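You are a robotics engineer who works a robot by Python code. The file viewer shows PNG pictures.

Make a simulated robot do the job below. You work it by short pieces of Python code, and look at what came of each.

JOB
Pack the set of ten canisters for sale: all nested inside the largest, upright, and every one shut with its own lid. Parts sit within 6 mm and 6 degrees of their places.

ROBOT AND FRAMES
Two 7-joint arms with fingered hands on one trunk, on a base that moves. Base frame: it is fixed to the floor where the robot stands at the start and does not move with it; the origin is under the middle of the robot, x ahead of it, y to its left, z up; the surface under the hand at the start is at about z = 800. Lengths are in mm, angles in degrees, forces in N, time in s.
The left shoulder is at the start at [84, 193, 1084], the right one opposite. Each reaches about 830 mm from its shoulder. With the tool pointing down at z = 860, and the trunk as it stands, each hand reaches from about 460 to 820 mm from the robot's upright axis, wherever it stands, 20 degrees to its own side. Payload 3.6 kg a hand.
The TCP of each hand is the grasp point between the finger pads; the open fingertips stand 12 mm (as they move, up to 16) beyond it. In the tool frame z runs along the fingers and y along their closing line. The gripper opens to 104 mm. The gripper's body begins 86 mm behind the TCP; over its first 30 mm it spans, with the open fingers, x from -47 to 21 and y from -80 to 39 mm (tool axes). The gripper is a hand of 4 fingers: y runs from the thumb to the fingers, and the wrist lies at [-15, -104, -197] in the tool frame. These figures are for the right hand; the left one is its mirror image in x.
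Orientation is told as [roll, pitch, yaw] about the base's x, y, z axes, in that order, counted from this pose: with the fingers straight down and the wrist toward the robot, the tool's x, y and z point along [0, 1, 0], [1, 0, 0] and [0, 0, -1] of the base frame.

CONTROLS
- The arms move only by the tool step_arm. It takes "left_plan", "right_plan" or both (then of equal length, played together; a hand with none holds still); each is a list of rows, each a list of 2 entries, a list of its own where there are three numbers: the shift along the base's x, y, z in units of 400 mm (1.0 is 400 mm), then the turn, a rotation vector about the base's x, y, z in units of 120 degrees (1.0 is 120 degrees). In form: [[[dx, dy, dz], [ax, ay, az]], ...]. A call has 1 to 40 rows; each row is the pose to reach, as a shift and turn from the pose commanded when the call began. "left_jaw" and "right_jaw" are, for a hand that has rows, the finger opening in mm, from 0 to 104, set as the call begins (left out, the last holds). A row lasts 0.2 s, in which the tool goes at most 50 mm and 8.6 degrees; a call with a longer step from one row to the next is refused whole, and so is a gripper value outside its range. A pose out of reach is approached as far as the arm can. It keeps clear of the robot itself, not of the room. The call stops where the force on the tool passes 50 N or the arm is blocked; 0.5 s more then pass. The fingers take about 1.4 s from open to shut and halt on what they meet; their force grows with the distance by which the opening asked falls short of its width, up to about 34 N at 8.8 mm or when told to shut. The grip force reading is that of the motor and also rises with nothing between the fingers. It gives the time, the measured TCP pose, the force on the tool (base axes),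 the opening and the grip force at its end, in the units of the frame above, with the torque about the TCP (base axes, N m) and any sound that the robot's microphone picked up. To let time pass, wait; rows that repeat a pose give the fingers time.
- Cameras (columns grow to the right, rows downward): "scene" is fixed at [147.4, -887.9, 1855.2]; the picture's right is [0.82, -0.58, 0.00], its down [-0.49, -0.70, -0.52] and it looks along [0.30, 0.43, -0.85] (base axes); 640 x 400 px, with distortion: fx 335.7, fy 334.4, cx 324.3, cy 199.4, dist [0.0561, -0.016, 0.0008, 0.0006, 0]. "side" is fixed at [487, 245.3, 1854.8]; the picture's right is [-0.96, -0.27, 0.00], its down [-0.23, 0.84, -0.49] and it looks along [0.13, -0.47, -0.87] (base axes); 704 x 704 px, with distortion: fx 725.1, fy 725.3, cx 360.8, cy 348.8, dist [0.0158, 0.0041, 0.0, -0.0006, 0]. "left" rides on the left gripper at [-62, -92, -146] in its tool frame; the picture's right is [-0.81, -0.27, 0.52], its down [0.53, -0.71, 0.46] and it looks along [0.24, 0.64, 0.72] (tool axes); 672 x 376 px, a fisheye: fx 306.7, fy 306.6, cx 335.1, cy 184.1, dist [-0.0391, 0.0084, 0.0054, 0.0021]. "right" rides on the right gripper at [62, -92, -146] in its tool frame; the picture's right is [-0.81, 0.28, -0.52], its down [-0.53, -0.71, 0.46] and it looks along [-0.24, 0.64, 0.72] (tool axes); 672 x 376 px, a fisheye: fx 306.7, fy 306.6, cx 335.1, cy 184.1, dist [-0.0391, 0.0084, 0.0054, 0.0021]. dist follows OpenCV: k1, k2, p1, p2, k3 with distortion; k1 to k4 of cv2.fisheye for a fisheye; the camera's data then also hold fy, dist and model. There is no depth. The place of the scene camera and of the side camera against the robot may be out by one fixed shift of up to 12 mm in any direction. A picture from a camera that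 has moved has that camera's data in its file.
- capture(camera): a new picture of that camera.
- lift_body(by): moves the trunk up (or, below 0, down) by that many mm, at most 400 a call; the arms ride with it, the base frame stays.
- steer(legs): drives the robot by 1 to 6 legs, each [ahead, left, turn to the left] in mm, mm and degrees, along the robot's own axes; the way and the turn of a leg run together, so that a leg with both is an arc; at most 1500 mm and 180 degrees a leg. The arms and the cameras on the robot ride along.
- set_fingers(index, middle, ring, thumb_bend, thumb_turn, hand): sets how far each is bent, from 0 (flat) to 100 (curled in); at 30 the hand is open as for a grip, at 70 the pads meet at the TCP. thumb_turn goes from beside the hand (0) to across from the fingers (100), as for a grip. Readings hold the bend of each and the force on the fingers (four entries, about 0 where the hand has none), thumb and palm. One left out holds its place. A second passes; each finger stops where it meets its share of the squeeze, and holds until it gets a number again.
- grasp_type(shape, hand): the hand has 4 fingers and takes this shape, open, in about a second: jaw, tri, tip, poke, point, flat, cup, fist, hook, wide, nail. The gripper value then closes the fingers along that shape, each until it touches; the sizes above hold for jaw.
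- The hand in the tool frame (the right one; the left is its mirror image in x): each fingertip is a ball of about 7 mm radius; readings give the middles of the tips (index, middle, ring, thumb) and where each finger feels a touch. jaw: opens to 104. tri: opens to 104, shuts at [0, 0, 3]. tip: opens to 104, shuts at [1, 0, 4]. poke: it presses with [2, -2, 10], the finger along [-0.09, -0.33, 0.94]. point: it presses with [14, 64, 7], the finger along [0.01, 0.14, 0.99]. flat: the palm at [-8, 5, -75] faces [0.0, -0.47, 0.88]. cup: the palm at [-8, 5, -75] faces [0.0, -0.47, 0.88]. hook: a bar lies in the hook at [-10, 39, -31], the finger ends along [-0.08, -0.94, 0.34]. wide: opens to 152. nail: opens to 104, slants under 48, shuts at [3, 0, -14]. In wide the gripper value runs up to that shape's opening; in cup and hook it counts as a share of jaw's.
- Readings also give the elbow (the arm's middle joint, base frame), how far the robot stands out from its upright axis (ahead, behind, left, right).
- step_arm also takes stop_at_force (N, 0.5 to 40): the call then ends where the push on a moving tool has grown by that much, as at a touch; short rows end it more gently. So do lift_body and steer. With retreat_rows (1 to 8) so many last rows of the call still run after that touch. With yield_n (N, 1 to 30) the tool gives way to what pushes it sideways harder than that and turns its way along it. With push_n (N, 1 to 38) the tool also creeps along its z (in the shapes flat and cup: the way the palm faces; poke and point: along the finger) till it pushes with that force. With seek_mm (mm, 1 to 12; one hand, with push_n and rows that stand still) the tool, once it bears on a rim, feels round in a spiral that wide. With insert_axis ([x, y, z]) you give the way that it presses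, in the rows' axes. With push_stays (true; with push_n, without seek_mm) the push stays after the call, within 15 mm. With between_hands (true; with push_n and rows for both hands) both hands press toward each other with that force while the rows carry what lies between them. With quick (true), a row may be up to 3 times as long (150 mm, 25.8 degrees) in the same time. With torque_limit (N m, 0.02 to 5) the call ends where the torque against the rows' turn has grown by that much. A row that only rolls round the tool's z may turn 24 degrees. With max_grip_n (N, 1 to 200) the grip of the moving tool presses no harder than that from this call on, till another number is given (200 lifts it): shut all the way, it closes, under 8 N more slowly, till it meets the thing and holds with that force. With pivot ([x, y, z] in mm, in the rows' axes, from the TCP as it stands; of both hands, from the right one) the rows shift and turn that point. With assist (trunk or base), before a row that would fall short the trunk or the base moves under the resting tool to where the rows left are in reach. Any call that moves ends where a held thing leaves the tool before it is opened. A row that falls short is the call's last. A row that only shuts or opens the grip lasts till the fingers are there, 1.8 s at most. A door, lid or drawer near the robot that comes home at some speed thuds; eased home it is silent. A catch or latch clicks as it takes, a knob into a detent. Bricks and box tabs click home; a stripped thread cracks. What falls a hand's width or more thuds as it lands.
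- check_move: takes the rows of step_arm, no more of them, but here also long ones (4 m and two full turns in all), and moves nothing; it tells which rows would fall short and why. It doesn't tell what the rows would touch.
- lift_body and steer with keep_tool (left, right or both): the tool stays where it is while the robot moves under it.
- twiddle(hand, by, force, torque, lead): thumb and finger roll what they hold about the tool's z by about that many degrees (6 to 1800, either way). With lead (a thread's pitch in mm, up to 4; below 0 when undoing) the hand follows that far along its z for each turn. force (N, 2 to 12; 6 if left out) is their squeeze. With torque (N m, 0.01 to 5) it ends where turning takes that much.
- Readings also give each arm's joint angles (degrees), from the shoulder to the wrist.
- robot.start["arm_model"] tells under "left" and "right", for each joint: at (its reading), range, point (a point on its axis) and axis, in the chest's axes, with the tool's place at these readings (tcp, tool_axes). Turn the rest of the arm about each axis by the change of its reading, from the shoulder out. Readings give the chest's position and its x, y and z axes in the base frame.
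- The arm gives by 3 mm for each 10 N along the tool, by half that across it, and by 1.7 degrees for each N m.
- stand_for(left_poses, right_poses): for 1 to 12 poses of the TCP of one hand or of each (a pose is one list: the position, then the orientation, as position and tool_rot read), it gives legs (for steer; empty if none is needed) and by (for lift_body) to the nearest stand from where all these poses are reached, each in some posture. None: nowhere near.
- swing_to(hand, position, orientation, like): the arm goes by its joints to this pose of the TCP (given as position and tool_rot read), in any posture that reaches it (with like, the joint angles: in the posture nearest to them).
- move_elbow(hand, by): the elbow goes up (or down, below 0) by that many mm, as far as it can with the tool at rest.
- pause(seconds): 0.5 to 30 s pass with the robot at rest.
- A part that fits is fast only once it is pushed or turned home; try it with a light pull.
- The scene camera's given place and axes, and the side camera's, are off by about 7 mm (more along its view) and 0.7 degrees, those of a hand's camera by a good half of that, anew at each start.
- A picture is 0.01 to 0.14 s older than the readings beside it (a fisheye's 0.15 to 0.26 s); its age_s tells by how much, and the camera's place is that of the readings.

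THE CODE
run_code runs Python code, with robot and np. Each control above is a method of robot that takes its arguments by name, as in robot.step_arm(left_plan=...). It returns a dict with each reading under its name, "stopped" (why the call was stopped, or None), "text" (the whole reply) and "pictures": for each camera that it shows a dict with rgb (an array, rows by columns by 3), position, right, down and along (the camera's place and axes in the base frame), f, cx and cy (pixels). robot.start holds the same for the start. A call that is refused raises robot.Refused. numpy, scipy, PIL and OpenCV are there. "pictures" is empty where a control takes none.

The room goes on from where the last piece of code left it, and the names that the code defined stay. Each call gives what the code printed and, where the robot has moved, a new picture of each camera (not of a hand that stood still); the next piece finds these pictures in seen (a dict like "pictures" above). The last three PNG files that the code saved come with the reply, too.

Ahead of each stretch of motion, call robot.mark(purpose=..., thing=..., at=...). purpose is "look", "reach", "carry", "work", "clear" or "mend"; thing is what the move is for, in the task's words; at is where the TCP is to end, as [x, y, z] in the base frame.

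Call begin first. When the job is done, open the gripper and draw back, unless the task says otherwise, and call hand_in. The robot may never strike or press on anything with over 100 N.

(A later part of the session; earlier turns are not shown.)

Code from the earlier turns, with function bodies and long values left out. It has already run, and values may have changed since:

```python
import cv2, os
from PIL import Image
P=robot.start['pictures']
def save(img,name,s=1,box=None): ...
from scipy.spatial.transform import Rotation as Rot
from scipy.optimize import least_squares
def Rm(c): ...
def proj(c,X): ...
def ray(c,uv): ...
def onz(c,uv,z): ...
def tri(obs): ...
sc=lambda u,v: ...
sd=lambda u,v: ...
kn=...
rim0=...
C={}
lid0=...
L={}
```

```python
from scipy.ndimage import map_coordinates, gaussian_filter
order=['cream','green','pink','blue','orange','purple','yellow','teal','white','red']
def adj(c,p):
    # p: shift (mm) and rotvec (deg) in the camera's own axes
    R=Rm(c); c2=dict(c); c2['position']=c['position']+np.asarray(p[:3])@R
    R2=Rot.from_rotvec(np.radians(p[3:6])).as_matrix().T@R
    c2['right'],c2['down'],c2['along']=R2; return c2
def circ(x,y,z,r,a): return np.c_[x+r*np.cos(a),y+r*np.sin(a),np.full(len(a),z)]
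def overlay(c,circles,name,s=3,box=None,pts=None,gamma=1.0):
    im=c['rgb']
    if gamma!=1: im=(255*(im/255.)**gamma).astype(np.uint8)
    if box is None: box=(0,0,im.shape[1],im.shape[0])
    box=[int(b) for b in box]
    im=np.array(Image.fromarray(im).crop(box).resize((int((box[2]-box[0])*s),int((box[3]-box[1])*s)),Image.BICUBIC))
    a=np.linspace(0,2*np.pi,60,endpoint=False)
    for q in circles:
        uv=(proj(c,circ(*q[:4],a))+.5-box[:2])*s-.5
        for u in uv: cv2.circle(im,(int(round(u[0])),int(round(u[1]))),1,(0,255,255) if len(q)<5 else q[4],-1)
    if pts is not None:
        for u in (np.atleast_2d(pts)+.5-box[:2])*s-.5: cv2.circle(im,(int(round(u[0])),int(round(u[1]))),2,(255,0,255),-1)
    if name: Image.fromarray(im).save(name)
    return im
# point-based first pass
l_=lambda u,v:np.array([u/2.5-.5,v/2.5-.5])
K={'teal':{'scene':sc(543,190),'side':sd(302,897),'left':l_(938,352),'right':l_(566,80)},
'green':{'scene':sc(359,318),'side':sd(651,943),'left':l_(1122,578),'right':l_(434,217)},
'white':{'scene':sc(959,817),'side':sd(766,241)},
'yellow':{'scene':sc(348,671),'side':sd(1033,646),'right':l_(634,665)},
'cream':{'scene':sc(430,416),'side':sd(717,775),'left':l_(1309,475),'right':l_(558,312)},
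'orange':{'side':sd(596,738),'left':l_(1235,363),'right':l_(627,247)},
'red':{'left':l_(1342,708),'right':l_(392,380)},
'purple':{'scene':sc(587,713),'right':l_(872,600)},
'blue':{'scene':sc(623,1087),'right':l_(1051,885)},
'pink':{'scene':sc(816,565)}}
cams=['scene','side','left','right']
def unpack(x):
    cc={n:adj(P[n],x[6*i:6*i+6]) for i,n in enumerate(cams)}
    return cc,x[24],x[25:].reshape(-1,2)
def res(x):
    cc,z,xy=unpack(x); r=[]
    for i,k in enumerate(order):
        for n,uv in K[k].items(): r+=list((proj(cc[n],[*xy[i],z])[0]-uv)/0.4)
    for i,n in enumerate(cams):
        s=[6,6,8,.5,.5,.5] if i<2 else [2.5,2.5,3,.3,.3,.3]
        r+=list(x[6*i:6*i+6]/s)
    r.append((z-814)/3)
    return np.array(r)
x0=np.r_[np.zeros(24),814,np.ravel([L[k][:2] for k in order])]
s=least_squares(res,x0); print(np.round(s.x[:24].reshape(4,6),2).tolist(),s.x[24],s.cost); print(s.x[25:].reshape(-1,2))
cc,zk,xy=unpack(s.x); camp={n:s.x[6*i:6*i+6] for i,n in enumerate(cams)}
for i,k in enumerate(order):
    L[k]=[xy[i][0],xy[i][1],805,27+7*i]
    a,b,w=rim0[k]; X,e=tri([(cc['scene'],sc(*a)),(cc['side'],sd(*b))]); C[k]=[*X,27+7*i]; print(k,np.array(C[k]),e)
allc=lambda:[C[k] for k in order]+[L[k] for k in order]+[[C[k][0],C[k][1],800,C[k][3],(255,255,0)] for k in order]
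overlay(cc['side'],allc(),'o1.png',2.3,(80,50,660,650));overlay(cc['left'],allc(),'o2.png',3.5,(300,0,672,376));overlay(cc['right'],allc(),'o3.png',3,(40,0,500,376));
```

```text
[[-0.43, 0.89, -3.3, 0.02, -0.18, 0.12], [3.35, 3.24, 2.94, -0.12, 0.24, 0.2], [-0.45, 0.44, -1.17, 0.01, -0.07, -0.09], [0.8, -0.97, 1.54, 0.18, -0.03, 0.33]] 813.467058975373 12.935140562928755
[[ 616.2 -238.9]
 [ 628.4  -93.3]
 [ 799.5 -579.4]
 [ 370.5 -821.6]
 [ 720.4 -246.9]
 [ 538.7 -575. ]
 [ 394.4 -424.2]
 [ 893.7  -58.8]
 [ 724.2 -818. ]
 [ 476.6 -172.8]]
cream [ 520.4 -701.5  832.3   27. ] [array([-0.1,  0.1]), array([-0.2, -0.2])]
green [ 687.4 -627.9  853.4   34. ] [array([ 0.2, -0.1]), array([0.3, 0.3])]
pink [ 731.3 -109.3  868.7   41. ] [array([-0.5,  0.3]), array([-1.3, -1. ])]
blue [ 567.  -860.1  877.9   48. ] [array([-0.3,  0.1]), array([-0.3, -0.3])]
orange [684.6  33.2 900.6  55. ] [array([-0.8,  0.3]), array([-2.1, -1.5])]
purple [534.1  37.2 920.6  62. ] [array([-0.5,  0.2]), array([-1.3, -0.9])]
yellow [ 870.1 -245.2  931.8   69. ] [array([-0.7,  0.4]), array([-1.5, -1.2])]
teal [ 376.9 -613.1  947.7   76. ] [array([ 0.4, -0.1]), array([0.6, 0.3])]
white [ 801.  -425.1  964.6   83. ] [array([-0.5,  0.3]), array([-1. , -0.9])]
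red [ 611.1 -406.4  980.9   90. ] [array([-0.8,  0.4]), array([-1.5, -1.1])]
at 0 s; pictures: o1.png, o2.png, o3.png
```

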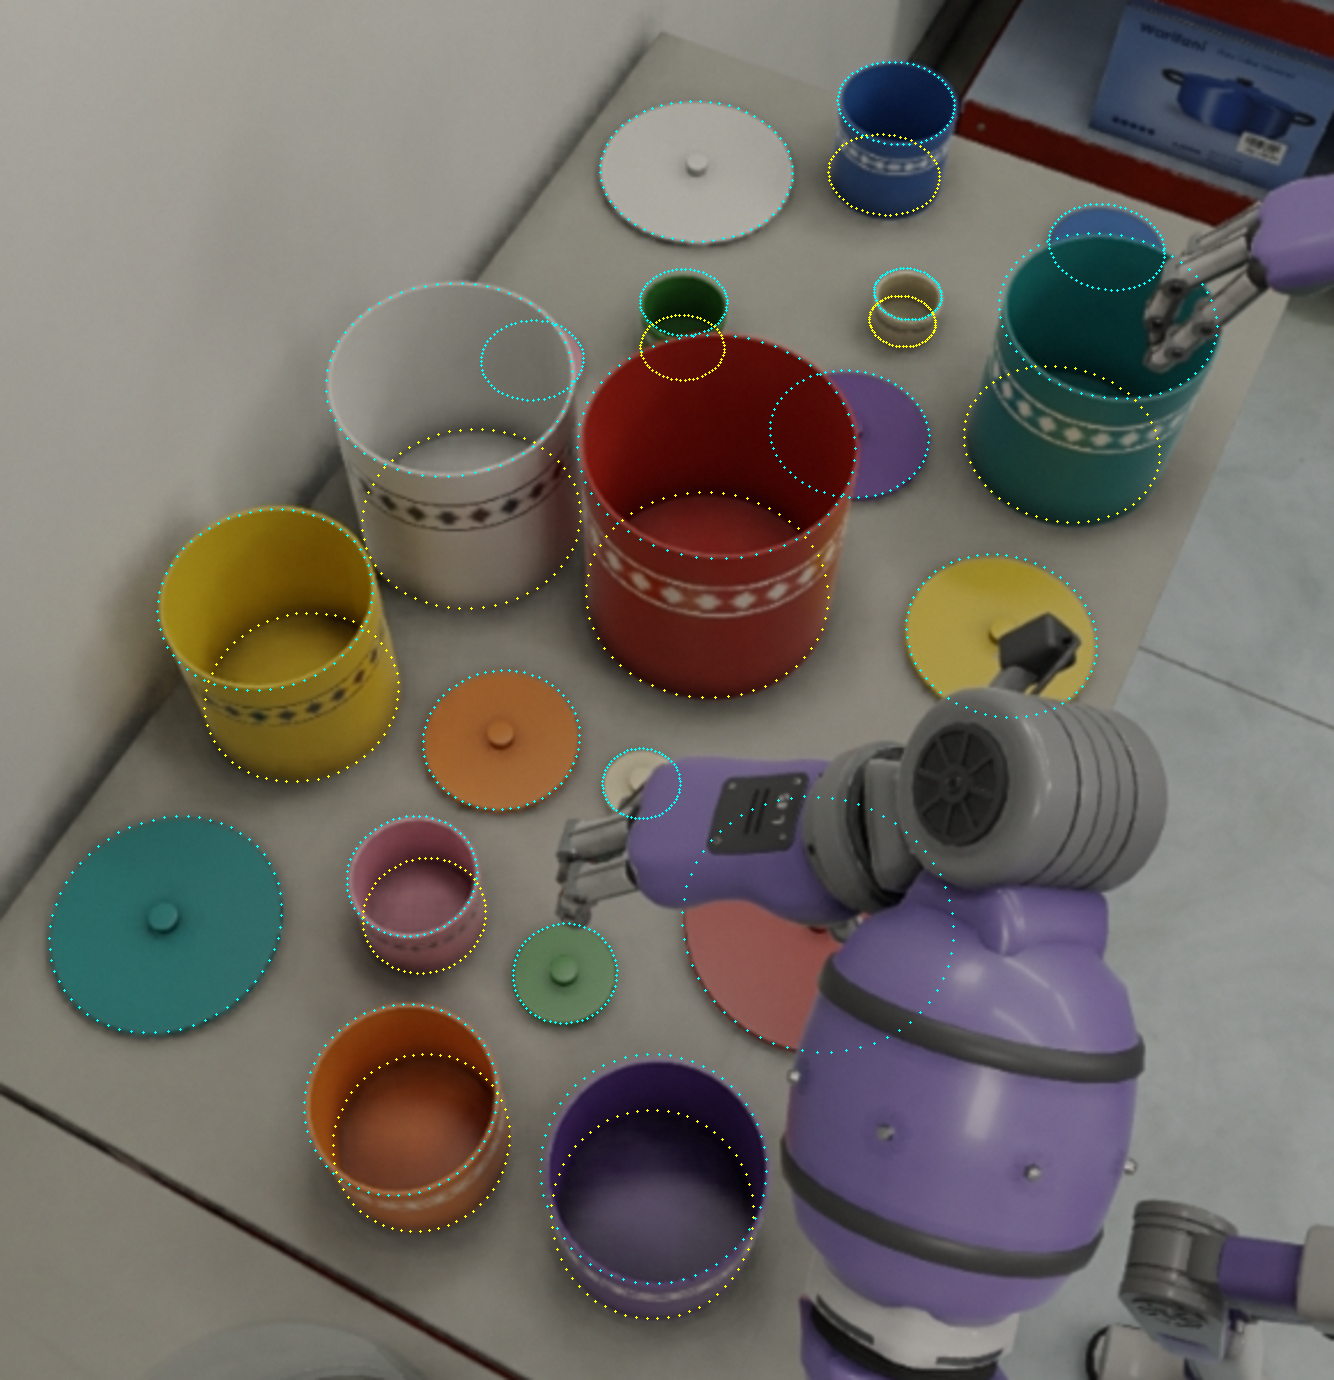

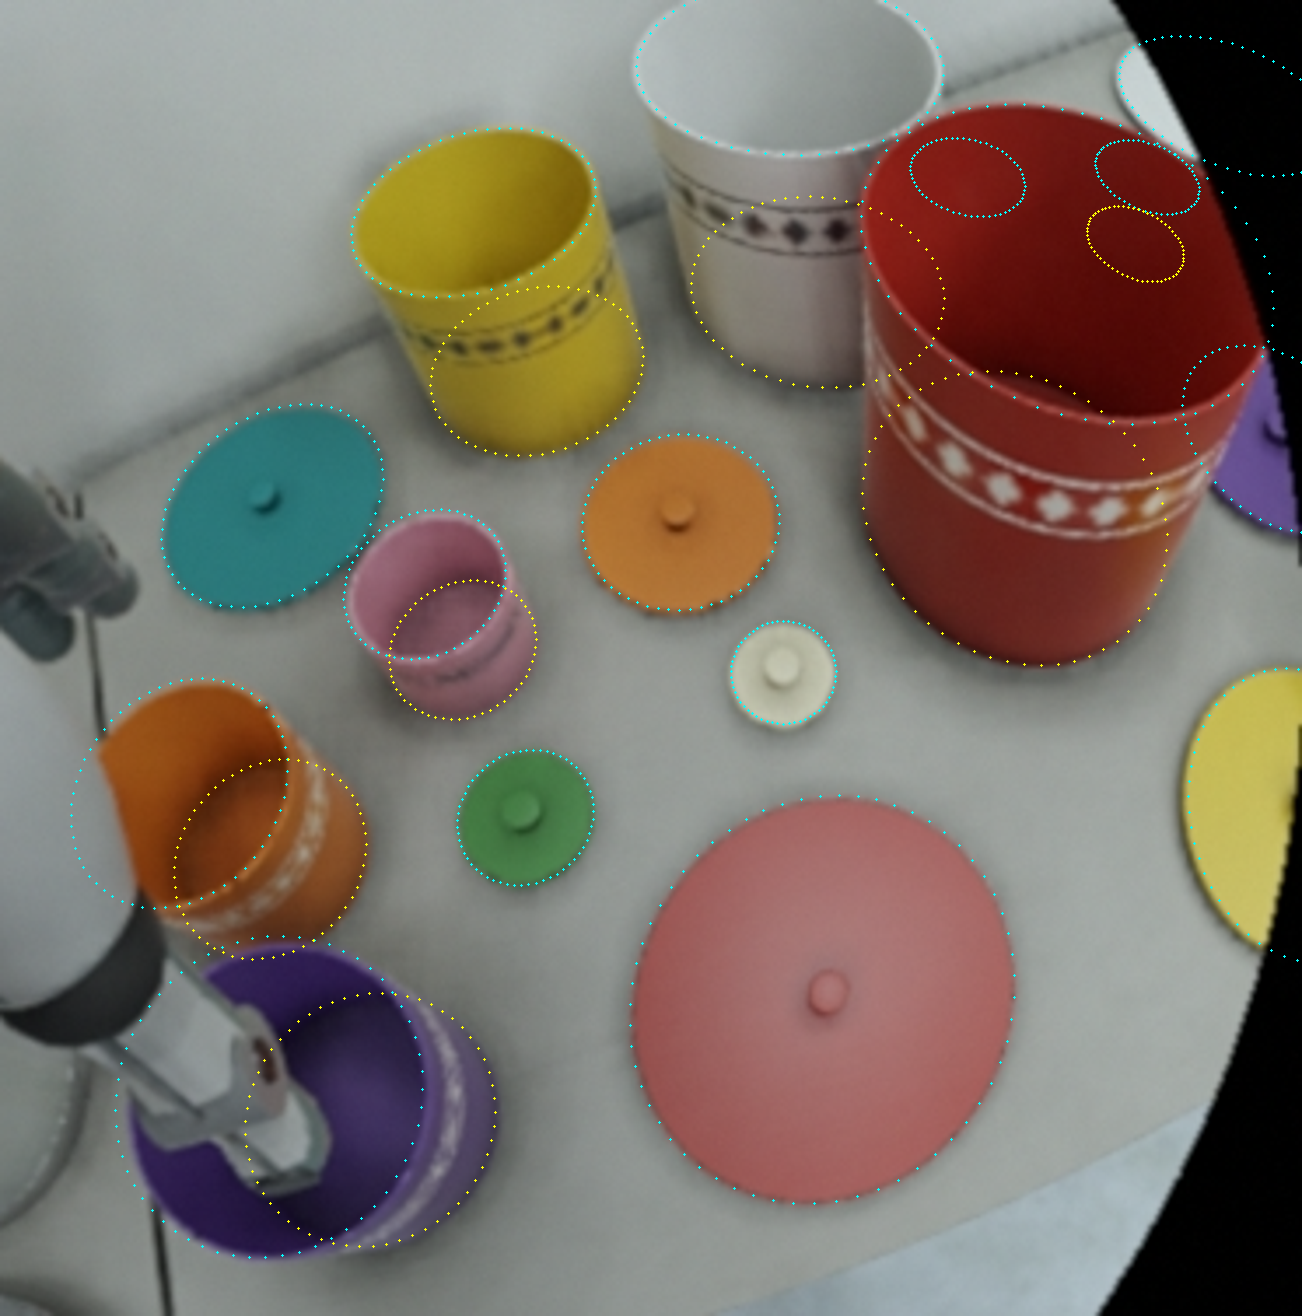

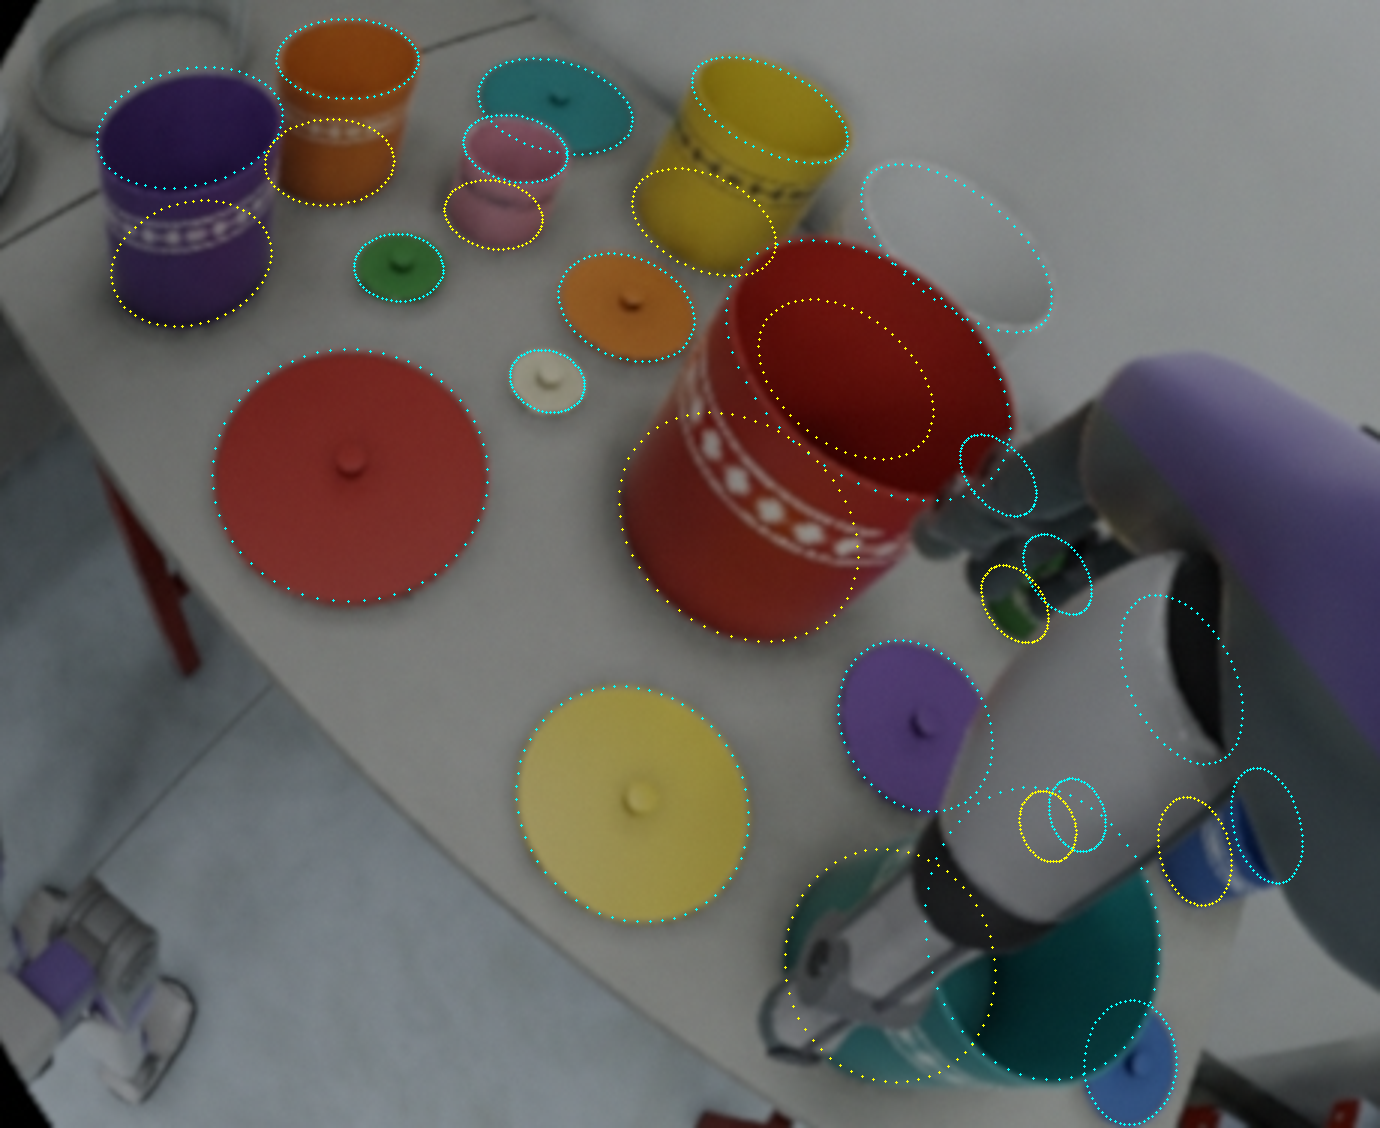

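```python
def blocked(c,X,cyls):
    # is the sight line from the camera to X cut by one of the upright cylinders (x,y,ztop,r,zbot)?
    X=np.atleast_2d(X);o=c['position'];out=np.zeros(len(X),bool)
    for q in cyls:
        zb=q[4] if len(q)>4 else 800
        for z in np.linspace(zb,q[2],14):
            t=(z-o[2])/(X[:,2]-o[2]); Y=o+(X-o)*t[:,None]
            out|=(t<0.999)&(t>0)&(np.hypot(Y[:,0]-q[0],Y[:,1]-q[1])<q[3]+4)
    return out
def edges(c,q,a,w=3.0,sig=0.7,minc=12):
    img=gaussian_filter(c['rgb'].astype(float),(sig,sig,0))
    uv=proj(c,circ(*q[:4],a)); t=proj(c,circ(*q[:4],a+1e-3))-uv; n=np.c_[t[:,1],-t[:,0]]; n/=np.linalg.norm(n,axis=1)[:,None]
    ce=proj(c,q[:3]); n*=np.sign(((uv-ce)*n).sum(1))[:,None]
    s=np.arange(-w-1,w+1.01,.25); pts=uv[:,None,:]+s[None,:,None]*n[:,None,:]
    pr=np.stack([map_coordinates(img[...,i],[pts[...,1],pts[...,0]],order=3 if False else 1,mode='nearest') for i in range(3)],-1)
    g=np.linalg.norm(pr[:,4:]-pr[:,:-4],axis=2); sm=s[2:-2]
    j=g.argmax(1); gm=g.max(1); off=np.zeros(len(a))
    for i in range(len(a)):
        ww=np.clip(g[i]-0.6*gm[i],0,None)*(np.abs(sm-sm[j[i]])<=1.5); off[i]=(ww*sm).sum()/max(ww.sum(),1e-9)
    H,W=img.shape[:2]
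    ok=(gm>minc)&(j>0)&(j<len(sm)-1)&(uv[:,0]>5)&(uv[:,0]<W-6)&(uv[:,1]>5)&(uv[:,1]<H-6)
    if c['model']=='fisheye': ok&=np.hypot(uv[:,0]-c['cx'],uv[:,1]-c['cy'])<322
    return uv+off[:,None]*n,n,ok
def arc(c,q,far=True,half=85,n=30):
    a0=np.arctan2(q[1]-c['position'][1],q[0]-c['position'][0])+(0 if far else np.pi)
    return a0+np.radians(np.linspace(-half,half,n))
masks={'scene':[[(220,130),(255,145),(302,152),(302,185),(262,200),(220,260)]],
'side':[[(318,400),(370,372),(470,365),(500,315),(555,310),(600,380),(590,704),(415,704),(415,500),(430,460),(318,458)],[(572,150),(704,110),(704,235),(572,215)]],
'left':[[(0,110),(285,95),(345,160),(335,215),(352,260),(402,300),(400,345),(365,350),(250,260),(170,376),(0,376)]],
'right':[[(340,165),(420,110),(672,150),(672,376),(505,340),(450,270),(385,320),(345,335),(305,360),(288,345),(295,315),(345,272),(365,215)]]}
def inmask(polys,uv):
    return np.array([any(cv2.pointPolygonTest(np.array(p,np.float32),(float(u[0]),float(u[1])),False)>=0 for p in polys) for u in uv],bool)
# parameters: cams 24, ztable, lid top height, lid bottom-edge height, r0, dr, h0, dh, lid dr, canister xy, lid xy
def un2(x):
    cc={n:adj(P[n],x[6*i:6*i+6]) for i,n in enumerate(cams)}
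    zt,lt,lb,r0,dr,h0,dh,dl=x[24:32]; cxy=x[32:52].reshape(10,2); lxy=x[52:72].reshape(10,2)
    G={}
    for i,k in enumerate(order):
        r=r0+dr*i
        G['rim',k]=[*cxy[i],zt+h0+dh*i,r];G['base',k]=[*cxy[i],zt,r];G['lt',k]=[*lxy[i],zt+lt,r+dl];G['lb',k]=[*lxy[i],zt+lb,r+dl]
    return cc,G
x=np.r_[np.ravel([camp[n] for n in cams]),800,5,3,26.5,7,35,16.3,0,np.ravel([C[k][:2] for k in order]),np.ravel([L[k][:2] for k in order])]
for it,w in enumerate([3,2.5,2]):
    cc,G=un2(x);obs=[]
    for n in cams:
        for (t,k),q in G.items():
            a=arc(cc[n],q,t in('rim','lt'),half=80 if t!='base' else 70)
            uv,nn,ok=edges(cc[n],q,a,w)
            ok&=~blocked(cc[n],circ(*q,a),[G['rim',j] for j in order if j!=k or t[0]=='l'])&~inmask(masks[n],uv)
            if ok.sum()>3: obs.append((n,(t,k),a[ok],uv[ok],nn[ok]))
    def res2(x):
        cc,G=un2(x);r=[((proj(cc[n],circ(*G[key],a))-uv)*nn).sum(1)/0.7 for n,key,a,uv,nn in obs]
        for i,n in enumerate(cams): r.append(x[6*i:6*i+6]/([6,6,8,.5,.5,.5] if i<2 else [2.5,2.5,3,.3,.3,.3]))
        r.append([(x[24]-800)/2]); return np.concatenate(r)
    s=least_squares(res2,x,loss='soft_l1');x=s.x
    print(np.round(x[24:32],2).tolist(),np.median(np.abs(s.fun))*.7,len(s.fun))
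print(np.round(x[:24].reshape(4,6),2).tolist()); xB=x.copy(); obsB=obs
cc,G=un2(x); camp={n:x[6*i:6*i+6] for i,n in enumerate(cams)}
for k in order:
    C[k]=list(G['rim',k]);L[k]=list(G['lt',k]);print(k,np.array(C[k]),np.array(L[k]))
for k in order:
    print(k,[(n,key[0],round(float(np.median(((proj(cc[n],circ(*G[key],a))-uv)*nn).sum(1))),2)) for n,key,a,uv,nn in obs if key[1]==k and key[0] in('rim','base')])
```

```text
[798.58, 7.21, 6.54, 25.34, 7.04, 34.61, 16.83, 1.24] 0.21678793536575547 3035
[798.58, 7.2, 6.54, 25.41, 7.04, 34.39, 16.86, 1.16] 0.21193839550495613 3041
[798.59, 7.14, 6.44, 25.54, 7.03, 34.05, 16.89, 1.06] 0.21094530016619017 3037
[[-8.7, 4.41, 4.45, 0.13, 0.05, -0.31], [-0.85, -2.13, 4.67, -0.37, 0.56, -0.14], [-0.68, 0.61, -4.94, -0.06, -0.03, 0.01], [1.63, -2.92, 0.63, -0.05, -0.31, 0.1]]
cream [ 517.9 -696.2  832.6   25.5] [ 612.7 -237.9  805.7   26.6]
green [ 684.9 -625.3  849.5   32.6] [624.6 -94.5 805.7  33.6]
pink [ 727.3 -109.4  866.4   39.6] [ 797.2 -574.7  805.7   40.7]
blue [ 563.5 -855.1  883.3   46.6] [ 368.6 -819.5  805.7   47.7]
orange [680.3  31.8 900.2  53.7] [ 717.4 -246.4  805.7   54.7]
purple [528.7  36.2 917.1  60.7] [ 536.4 -573.7  805.7   61.7]
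yellow [ 865.7 -245.5  934.    67.7] [ 392.6 -423.5  805.7   68.8]
teal [ 372.5 -611.   950.9   74.7] [888.4 -58.3 805.7  75.8]
white [ 798.5 -420.5  967.8   81.8] [ 722.  -814.1  805.7   82.8]
red [ 607.7 -405.3  984.7   88.8] [ 471.9 -173.6  805.7   89.9]
cream [('scene', 'rim', 1.16), ('scene', 'base', 1.96), ('side', 'rim', 0.06), ('side', 'base', 0.05)]
green [('scene', 'rim', 0.1), ('scene', 'base', -0.1), ('side', 'rim', 0.06)]
pink [('scene', 'rim', 0.38), ('scene', 'base', -0.25), ('side', 'rim', 0.26), ('side', 'base', 0.34), ('left', 'rim', -0.31), ('left', 'base', -0.18), ('right', 'rim', -1.08), ('right', 'base', -0.15)]
blue [('scene', 'rim', -0.05), ('scene', 'base', -0.13), ('side', 'rim', -0.27), ('side', 'base', -0.01), ('right', 'base', 0.28)]
orange [('scene', 'rim', -0.02), ('scene', 'base', 0.13), ('side', 'rim', 0.2), ('side', 'base', -0.46), ('left', 'rim', -0.09), ('left', 'base', -0.07), ('right', 'rim', 0.1), ('right', 'base', 0.07)]
purple [('scene', 'rim', -0.04), ('scene', 'base', 0.11), ('side', 'rim', 0.28), ('side', 'base', -0.57), ('left', 'rim', 0.59), ('left', 'base', -0.93), ('right', 'rim', 0.02), ('right', 'base', 0.02)]
yellow [('scene', 'rim', -0.03), ('scene', 'base', -0.16), ('side', 'rim', -0.8), ('side', 'base', -0.24), ('left', 'rim', 0.06), ('left', 'base', 0.05), ('right', 'rim', 0.15), ('right', 'base', 0.47)]
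teal [('scene', 'rim', 0.23), ('scene', 'base', -0.05), ('side', 'rim', 0.36), ('side', 'base', 0.05), ('right', 'rim', -0.2), ('right', 'base', -0.25)]
white [('scene', 'rim', -0.33), ('scene', 'base', 0.92), ('side', 'rim', -0.21), ('left', 'rim', -0.28), ('left', 'base', -0.09)]
red [('scene', 'rim', -0.05), ('scene', 'base', 0.01), ('side', 'rim', -0.08), ('side', 'base', -0.08), ('left', 'rim', 0.24), ('left', 'base', -0.05), ('right', 'rim', -0.03), ('right', 'base', -0.01)]
at 0 s; pictures: none, as the robot has not moved
```

```python
def tile(items,name,cols=3,size=440):
    ims=[]
    for c,X,hw in items:
        u=proj(c,X)[0]; b=(int(u[0]-hw),int(u[1]-hw),int(u[0]+hw),int(u[1]+hw))
        ims.append(np.array(Image.fromarray(c['rgb']).crop(b).resize((size,size),Image.BICUBIC)))
    while len(ims)%cols: ims.append(ims[0]*0)
    Image.fromarray(np.vstack([np.hstack(ims[i:i+cols]) for i in range(0,len(ims),cols)])).save(name)
def avg(cam,n=8):
    ps=[robot.capture(camera=cam)['pictures'][cam] for i in range(n)]
    c=dict(ps[-1]); c['rgb']=np.mean([p['rgb'].astype(float) for p in ps],0).round().astype(np.uint8); return c
r=robot.capture(camera='side'); print(r['text'])
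S=adj(r['pictures']['side'],camp['side'])
tile([(S,L['teal'][:3],20),(S,L['green'][:3],28),(S,L['white'][:3],46),(S,L['orange'][:3],38),(cc['left'],L['cream'][:3],20),(cc['left'],L['red'][:3],20),(cc['left'],L['teal'][:3],36),(cc['right'],L['orange'][:3],28),(S,C['cream'][:3],28)],'t.png')
```

```text
taken
at 0 s; pictures: t.png
```

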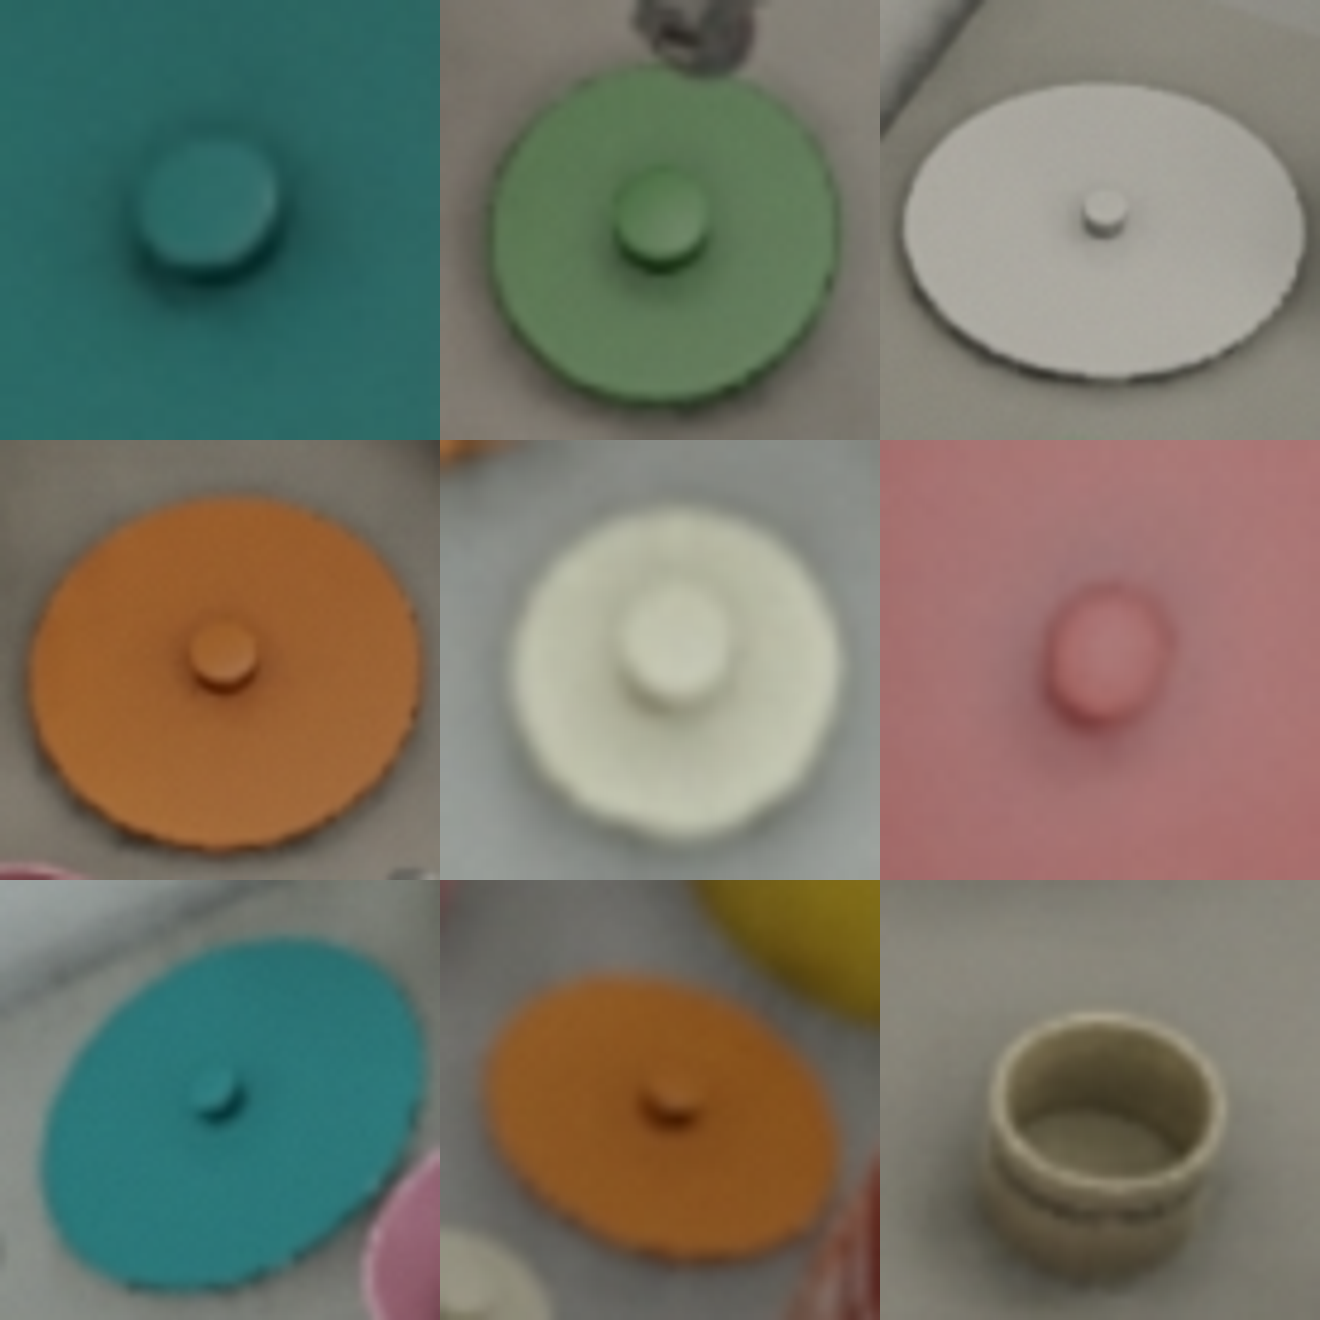

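```python
save(P['scene']['rgb'],'scene1.png',4,(0,0,330,330))
def poses(lst,yaw,z): return [[p[0],p[1],z,0,0,yaw] for p in lst]
for hand in ['left','right']:
    for nm,lst in [('cream',[L['cream'],C['cream'],C['green']]),('green',[L['green'],C['green'],C['pink']]),('pink',[L['pink'],C['pink'],C['blue']]),('blue',[L['blue'],C['blue'],C['orange']])]:
        yaw=-12+(-20 if hand=='left' else 20)
        try:
            r=robot.stand_for(**{hand+'_poses':poses(lst,yaw,815)+poses(lst,yaw,1050)})
            print(hand,nm,r['text'])
        except Exception as e: print(e)
```

```text
left cream legs: [[150.0, -525.0, 0.0]]
by: 0.0
left green legs: [[225.0, -450.0, 0.0]]
by: 0.0
left pink legs: [[225.0, -525.0, 0.0], [0.0, 0.0, -15.0]]
by: 0.0
left blue legs: [[225.0, -375.0, 0.0], [0.0, 0.0, -60.0]]
by: 100.0
right cream legs: [[150.0, -150.0, 0.0]]
by: 0.0
right green legs: [[225.0, -75.0, 0.0]]
by: 0.0
right pink legs: [[300.0, -225.0, 0.0]]
by: 100.0
right blue legs: [[225.0, -225.0, 0.0], [0.0, 0.0, 15.0]]
by: 100.0
at 0 s; pictures: scene, side, scene1.png
```

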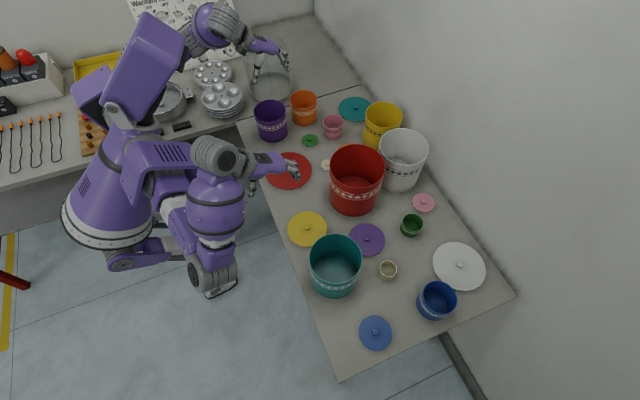

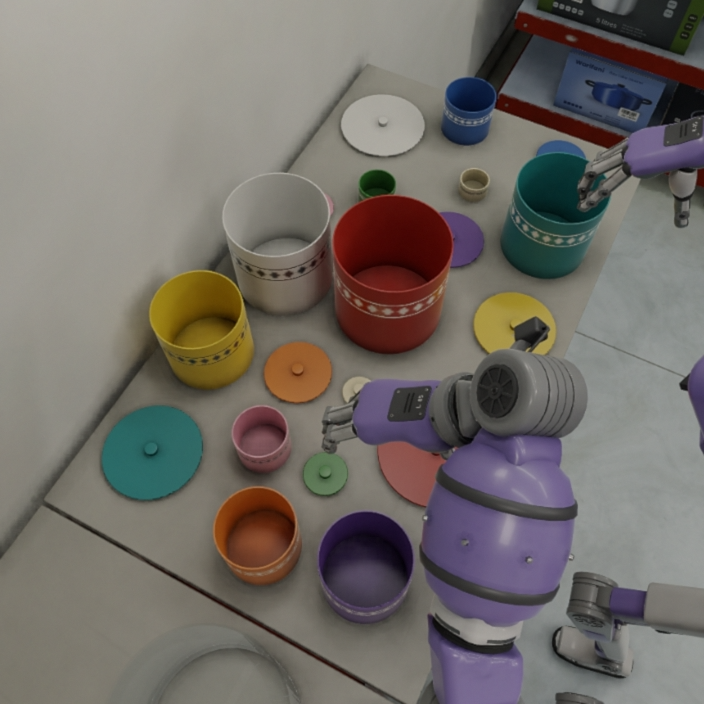

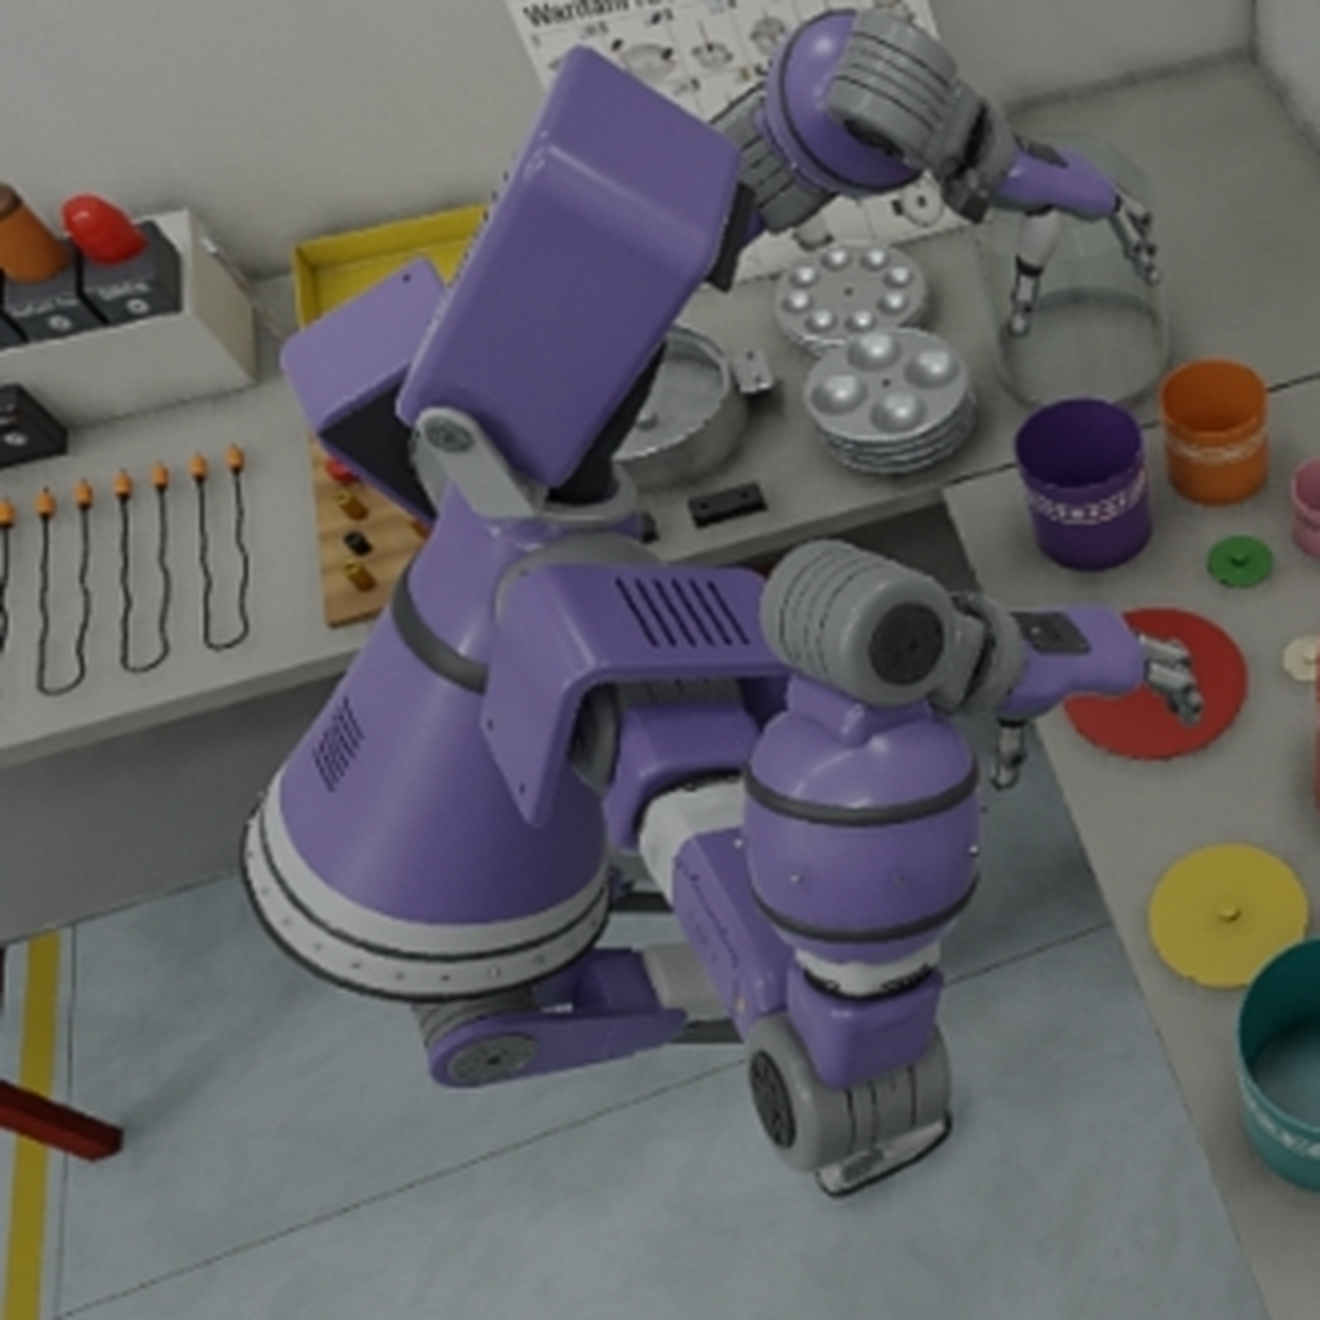

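```python
AM=robot.start['arm_model']
R0=np.array([[0,1,0],[1,0,0],[0,0,-1.]]).T
def toolR(rpy): return Rot.from_euler('xyz',rpy,degrees=True).as_matrix()@R0
def rodr(a,t):
    K=np.array([[0,-a[2],a[1]],[a[2],0,-a[0]],[-a[1],a[0],0]]); return np.eye(3)+np.sin(t)*K+(1-np.cos(t))*K@K
AMn={h:dict(at=np.array(m['at']),rg=np.array(m['range']),pt=np.array(m['point']),ax=np.array(m['axis'])/np.linalg.norm(m['axis'],axis=1)[:,None],tcp=np.array(m['tcp']),T=np.array(m['tool_axes']).T) for h,m in AM.items()}
def fk(h,q):
    m=AMn[h];R=np.eye(3);t=np.zeros(3);pts=[];axs=[]
    for i in range(7):
        p=R@m['pt'][i]+t; a=R@m['ax'][i]; pts.append(p);axs.append(a)
        Q=rodr(a,np.radians(q[i]-m['at'][i])); R=Q@R; t=Q@(t-p)+p
    return R@m['tcp']+t,R@m['T'],np.array(pts),np.array(axs)
def ik(h,chest,p,R,q0,it=60,margin=2):
    cp,cR=chest; pc=cR.T@(np.asarray(p)-cp); Rc=cR.T@R; q=np.array(q0,float); rg=AMn[h]['rg']
    for i in range(it):
        t,T,pts,axs=fk(h,q); e=np.r_[pc-t,200*Rot.from_matrix(Rc@T.T).as_rotvec()]
        if np.linalg.norm(e)<.3: break
        J=np.vstack([np.cross(axs,t-pts).T,200*axs.T]); W=np.ones(7)
        for k in range(2):
            Jw=J*W; dq=np.degrees(W*(Jw.T@np.linalg.solve(Jw@Jw.T+60*np.eye(6),e)))
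            bad=((q<=rg[:,0]+margin+1e-6)&(dq<0))|((q>=rg[:,1]-margin-1e-6)&(dq>0))
            if not bad.any(): break
            W[bad]=0
        dq*=min(1,20/max(np.abs(dq).max(),1e-9)); q=np.clip(q+dq,rg[:,0]+margin,rg[:,1]-margin)
    return q,np.linalg.norm(e),pts@cR.T+cp
def chest_of(r): return np.array(r['chest position']),np.array(r['chest axes']).T
st=robot.start; ch0=chest_of(st)
for h in ['left','right']:
    t,T,pts,ax=fk(h,st[h+'_joint angles']); print(ch0[1]@t+ch0[0],(pts@ch0[1].T+ch0[0]))
    print(((pts-t)@T))
U=np.array([np.cos(np.radians(-12.2)),np.sin(np.radians(-12.2))]);V=np.array([-U[1],U[0]])
for k in order: print(k,'can',np.round([np.dot(C[k][:2],U),np.dot(C[k][:2],V)]),'lid',np.round([np.dot(L[k][:2],U),np.dot(L[k][:2],V)]))
for uv in [(1190,945),(566,98),(476,1295),(63,248)]:
    X=onz(cc['scene'],sc(*uv),799)[0]; print(X,X[:2]@U,X[:2]@V)
def plan_to(r,h,p,rpy):
    d=(np.array(p)-r[h+'_position'])/400; rv=Rot.from_matrix(toolR(rpy)@toolR(r[h+'_tool_rot']).T).as_rotvec()
    return [list(d),list(np.degrees(rv)/120)]
print(robot.check_move(left_plan=[plan_to(st,'left',[613,-238,1000],[0,0,-45]),plan_to(st,'left',[613,-238,812],[0,0,-45])])['text'])
print(robot.check_move(right_plan=[plan_to(st,'right',[613,-238,1000],[0,0,20]),plan_to(st,'right',[613,-238,812],[0,0,20])])['text'])
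```

```text
[ 522.4  -37.4 1138. ] [[  84.2  124.7 1084.5]
 [  84.2  192.7 1084.5]
 [ 174.3  206.4 1105.9]
 [ 384.5  213.8 1171.7]
 [ 414.2  141.4 1228.4]
 [ 418.   -22.6 1335.3]
 [ 451.   -22.6 1291.4]]
[[ 162.5 -438.    53.8]
 [ 230.5 -437.9   53.9]
 [ 244.1 -347.8   32.4]
 [ 251.4 -137.7  -33.4]
 [ 179.  -108.   -90.2]
 [  15.  -104.4 -197.2]
 [  15.   -71.4 -153.3]]
[ 308.4 -409.7 1145.6] [[  84.2 -124.5 1084.5]
 [  84.2 -192.5 1084.5]
 [  80.4 -285.9 1078.9]
 [  84.  -505.8 1092.5]
 [ 125.4 -498.2 1179.4]
 [ 204.2 -424.6 1342.9]
 [ 237.2 -424.6 1299. ]]
[[ 285.2 -224.1   61.3]
 [ 217.2 -224.1   61.3]
 [ 123.8 -227.9   66.9]
 [ -96.1 -224.4   53.4]
 [ -88.5 -183.   -33.7]
 [ -15.  -104.4 -197.2]
 [ -15.   -71.3 -153.4]]
cream can [ 653. -571.] lid [ 649. -103.]
green can [ 802. -466.] lid [630.  40.]
pink can [734.  47.] lid [ 901. -393.]
blue can [ 731. -717.] lid [ 533. -723.]
orange can [658. 175.] lid [753. -89.]
purple can [509. 147.] lid [ 645. -447.]
yellow can [898. -57.] lid [ 473. -331.]
teal can [ 493. -518.] lid [881. 131.]
white can [ 869. -242.] lid [ 878. -643.]
red can [ 680. -268.] lid [498. -70.]
[ 797.3 -982.8  799. ] 987.0035301625992 -792.1022805311923
[1011.8   57.7  799. ] 976.7318254782502 270.1686127651324
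[ 206.6 -861.6  799. ] 384.0225409615599 -798.4910413160841
[426.1 176.3 799. ] 379.20515916826673 262.35549723646363
every row is in reach
left fingertips at the last pose, as now bent (base frame): [[649.0, -284.0, 809.0], [662.0, -273.0, 808.0], [675.0, -261.0, 812.0], [571.0, -197.0, 810.0]]
every row is in reach
right fingertips at the last pose, as now bent (base frame): [[666.0, -211.0, 809.0], [673.0, -227.0, 808.0], [679.0, -243.0, 812.0], [558.0, -257.0, 810.0]]
at 0 s; pictures: scene, side
```

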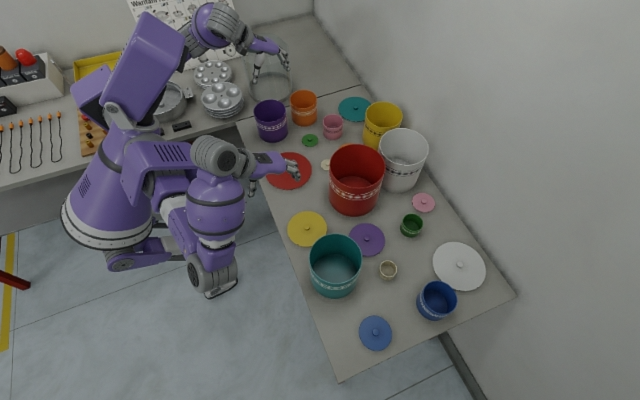

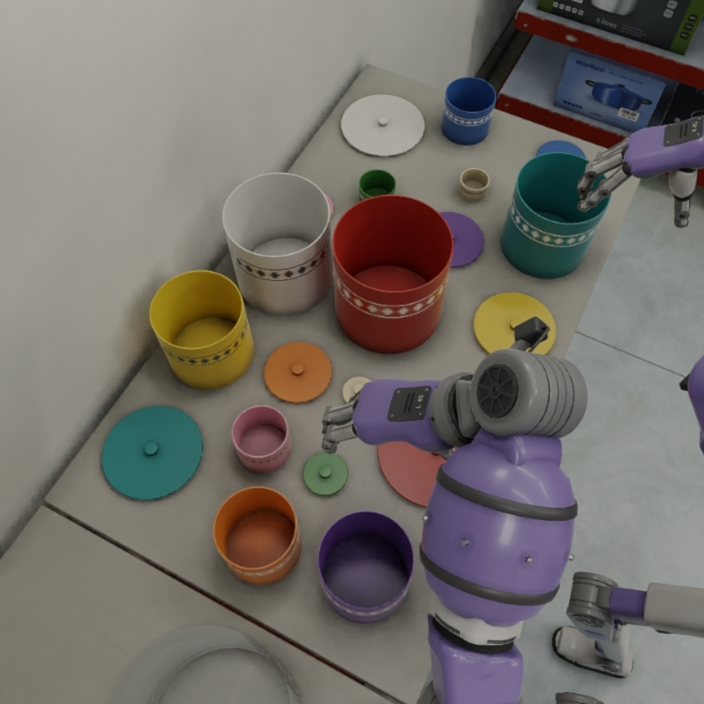

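```python
def chest_at(x,y,hd,ch=None):
    ch=ch or ch0; Rz=Rot.from_euler('z',hd,degrees=True).as_matrix(); return np.array([x,y,0])+Rz@ch[0],Rz@ch[1]
import time;t0=time.time()
h='right'
seeds=[st['right_joint angles'],[60,60,40,80,80,-70,20],[100,10,0,70,70,-80,60]]
for z in [812,1020]:
  print('z',z,'rows: ahead; cols: left of the robot axis; entries yaw/elbow z')
  for a in [300,400,500,600,700,780]:
    row=''
    for l in [-600,-450,-300,-150,0,100,200,300,400]:
        yaw0=np.degrees(np.arctan2(l+193,a-84))+15; out='   .    '
        for dy in [0,15,-15,30]:
            for q0 in seeds[:2]:
                q,e,pts=ik(h,ch0,[a,l,z],toolR([0,0,yaw0+dy]),q0,it=40)
                if e<1: out='%4d/%4d'%(yaw0+dy,pts[3][2]);break
            if e<1:break
        row+=' %9s'%out
    print(a,row)
print(time.time()-t0)
```

```text
z 812 rows: ahead; cols: left of the robot axis; entries yaw/elbow z
300   -47/ 920  -34/ 924     .         .       86/1141   68/ 807   76/ 831   81/ 870     .    
400   -37/ 993  -24/1003   -3/1061   37/1112   46/1117   57/ 843   66/ 868   72/ 908     .    
500   -29/1088  -16/1084    0/1108   20/1121   39/1083   50/ 879   58/ 907   64/ 965     .    
600   -23/1094  -11/1112    3/1117   19/1119   35/ 904   44/ 923   52/ 961     .         .    
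700      .       -7/1080    5/1098   18/ 940   32/ 959   40/1001     .         .         .    
780      .         .         .        3/1016     .         .         .         .         .    
z 1020 rows: ahead; cols: left of the robot axis; entries yaw/elbow z
300   -47/1039  -34/1014     .         .       71/1241   68/1082   76/1086   81/1096     .    
400   -37/1062  -24/1064   -3/1104   22/1174   46/1231   57/1057   66/1071   72/1091     .    
500   -29/1114  -16/1112    0/1140   20/1184   39/1213   50/1055   58/1075   64/1129     .    
600   -23/1150  -11/1149    3/1164   19/1186   35/1053   44/1072   52/1102     .         .    
700      .       -7/1158    5/1168   18/1069   32/1092   40/1139     .         .         .    
780      .         .         .         .         .         .         .         .         .    
19.68465757369995
at 0 s; pictures: none, as the robot has not moved
```

```python
print('left toe',onz(cc['side'],sd(1105,1285),20),'right toe',onz(cc['right'],l_(262,830),20),onz(cc['scene'],[948/4,1125/4],20))
print('left knee', [onz(cc['side'],sd(1146,1185),z)[0] for z in (350,450,550)])
print('left knee R',[onz(cc['right'],l_(85,660),z)[0] for z in (350,450,550)])
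print('right knee R',[onz(cc['right'],l_(215,770),z)[0] for z in (350,450,550)])
for z in (650,750,850): print('skirt',z,onz(cc['scene'],[[245/4,850/4],[612/4,890/4],[440/4,1000/4]],z))
print('leg',onz(cc['right'],l_(258,560),0), onz(cc['right'],l_(258,560),0)[0,:2]@np.c_[U,V])
print('jar',onz(cc['scene'],[1080/4,350/4],800))
im=(255*(P['right']['rgb']/255.)**.55).astype(np.uint8); save(im,'r1.png',4,(0,100,360,376))
```

```text
left toe [[ 93.7 -91.   20. ]] right toe [[  91.5 -127.1   20. ]] [[  88.3 -129.1   20. ]]
left knee [array([ 138.2, -134.6,  350. ]), array([ 161.6, -109.6,  450. ]), array([184.9, -84.5, 550. ])]
left knee R [array([150.6, 116.7, 350. ]), array([157.7,  67.6, 450. ]), array([164.8,  18.4, 550. ])]
right knee R [array([ 150.8, -101.2,  350. ]), array([ 157.9, -127.3,  450. ]), array([ 165. , -153.3,  550. ])]
skirt 650 [[-327.7  265.   650. ]
 [ -53.2   16.1  650. ]
 [-223.4   -6.3  650. ]]
skirt 750 [[-288.7  169.2  750. ]
 [ -37.1  -58.9  750. ]
 [-193.1  -79.5  750. ]]
skirt 850 [[-249.8   73.4  850. ]
 [ -21.1 -134.   850. ]
 [-162.9 -152.7  850. ]]
leg [[465.7 118.8   0. ]] [430.1 214.5]
jar [[654.4 275.6 800. ]]
at 0 s; pictures: r1.png
```

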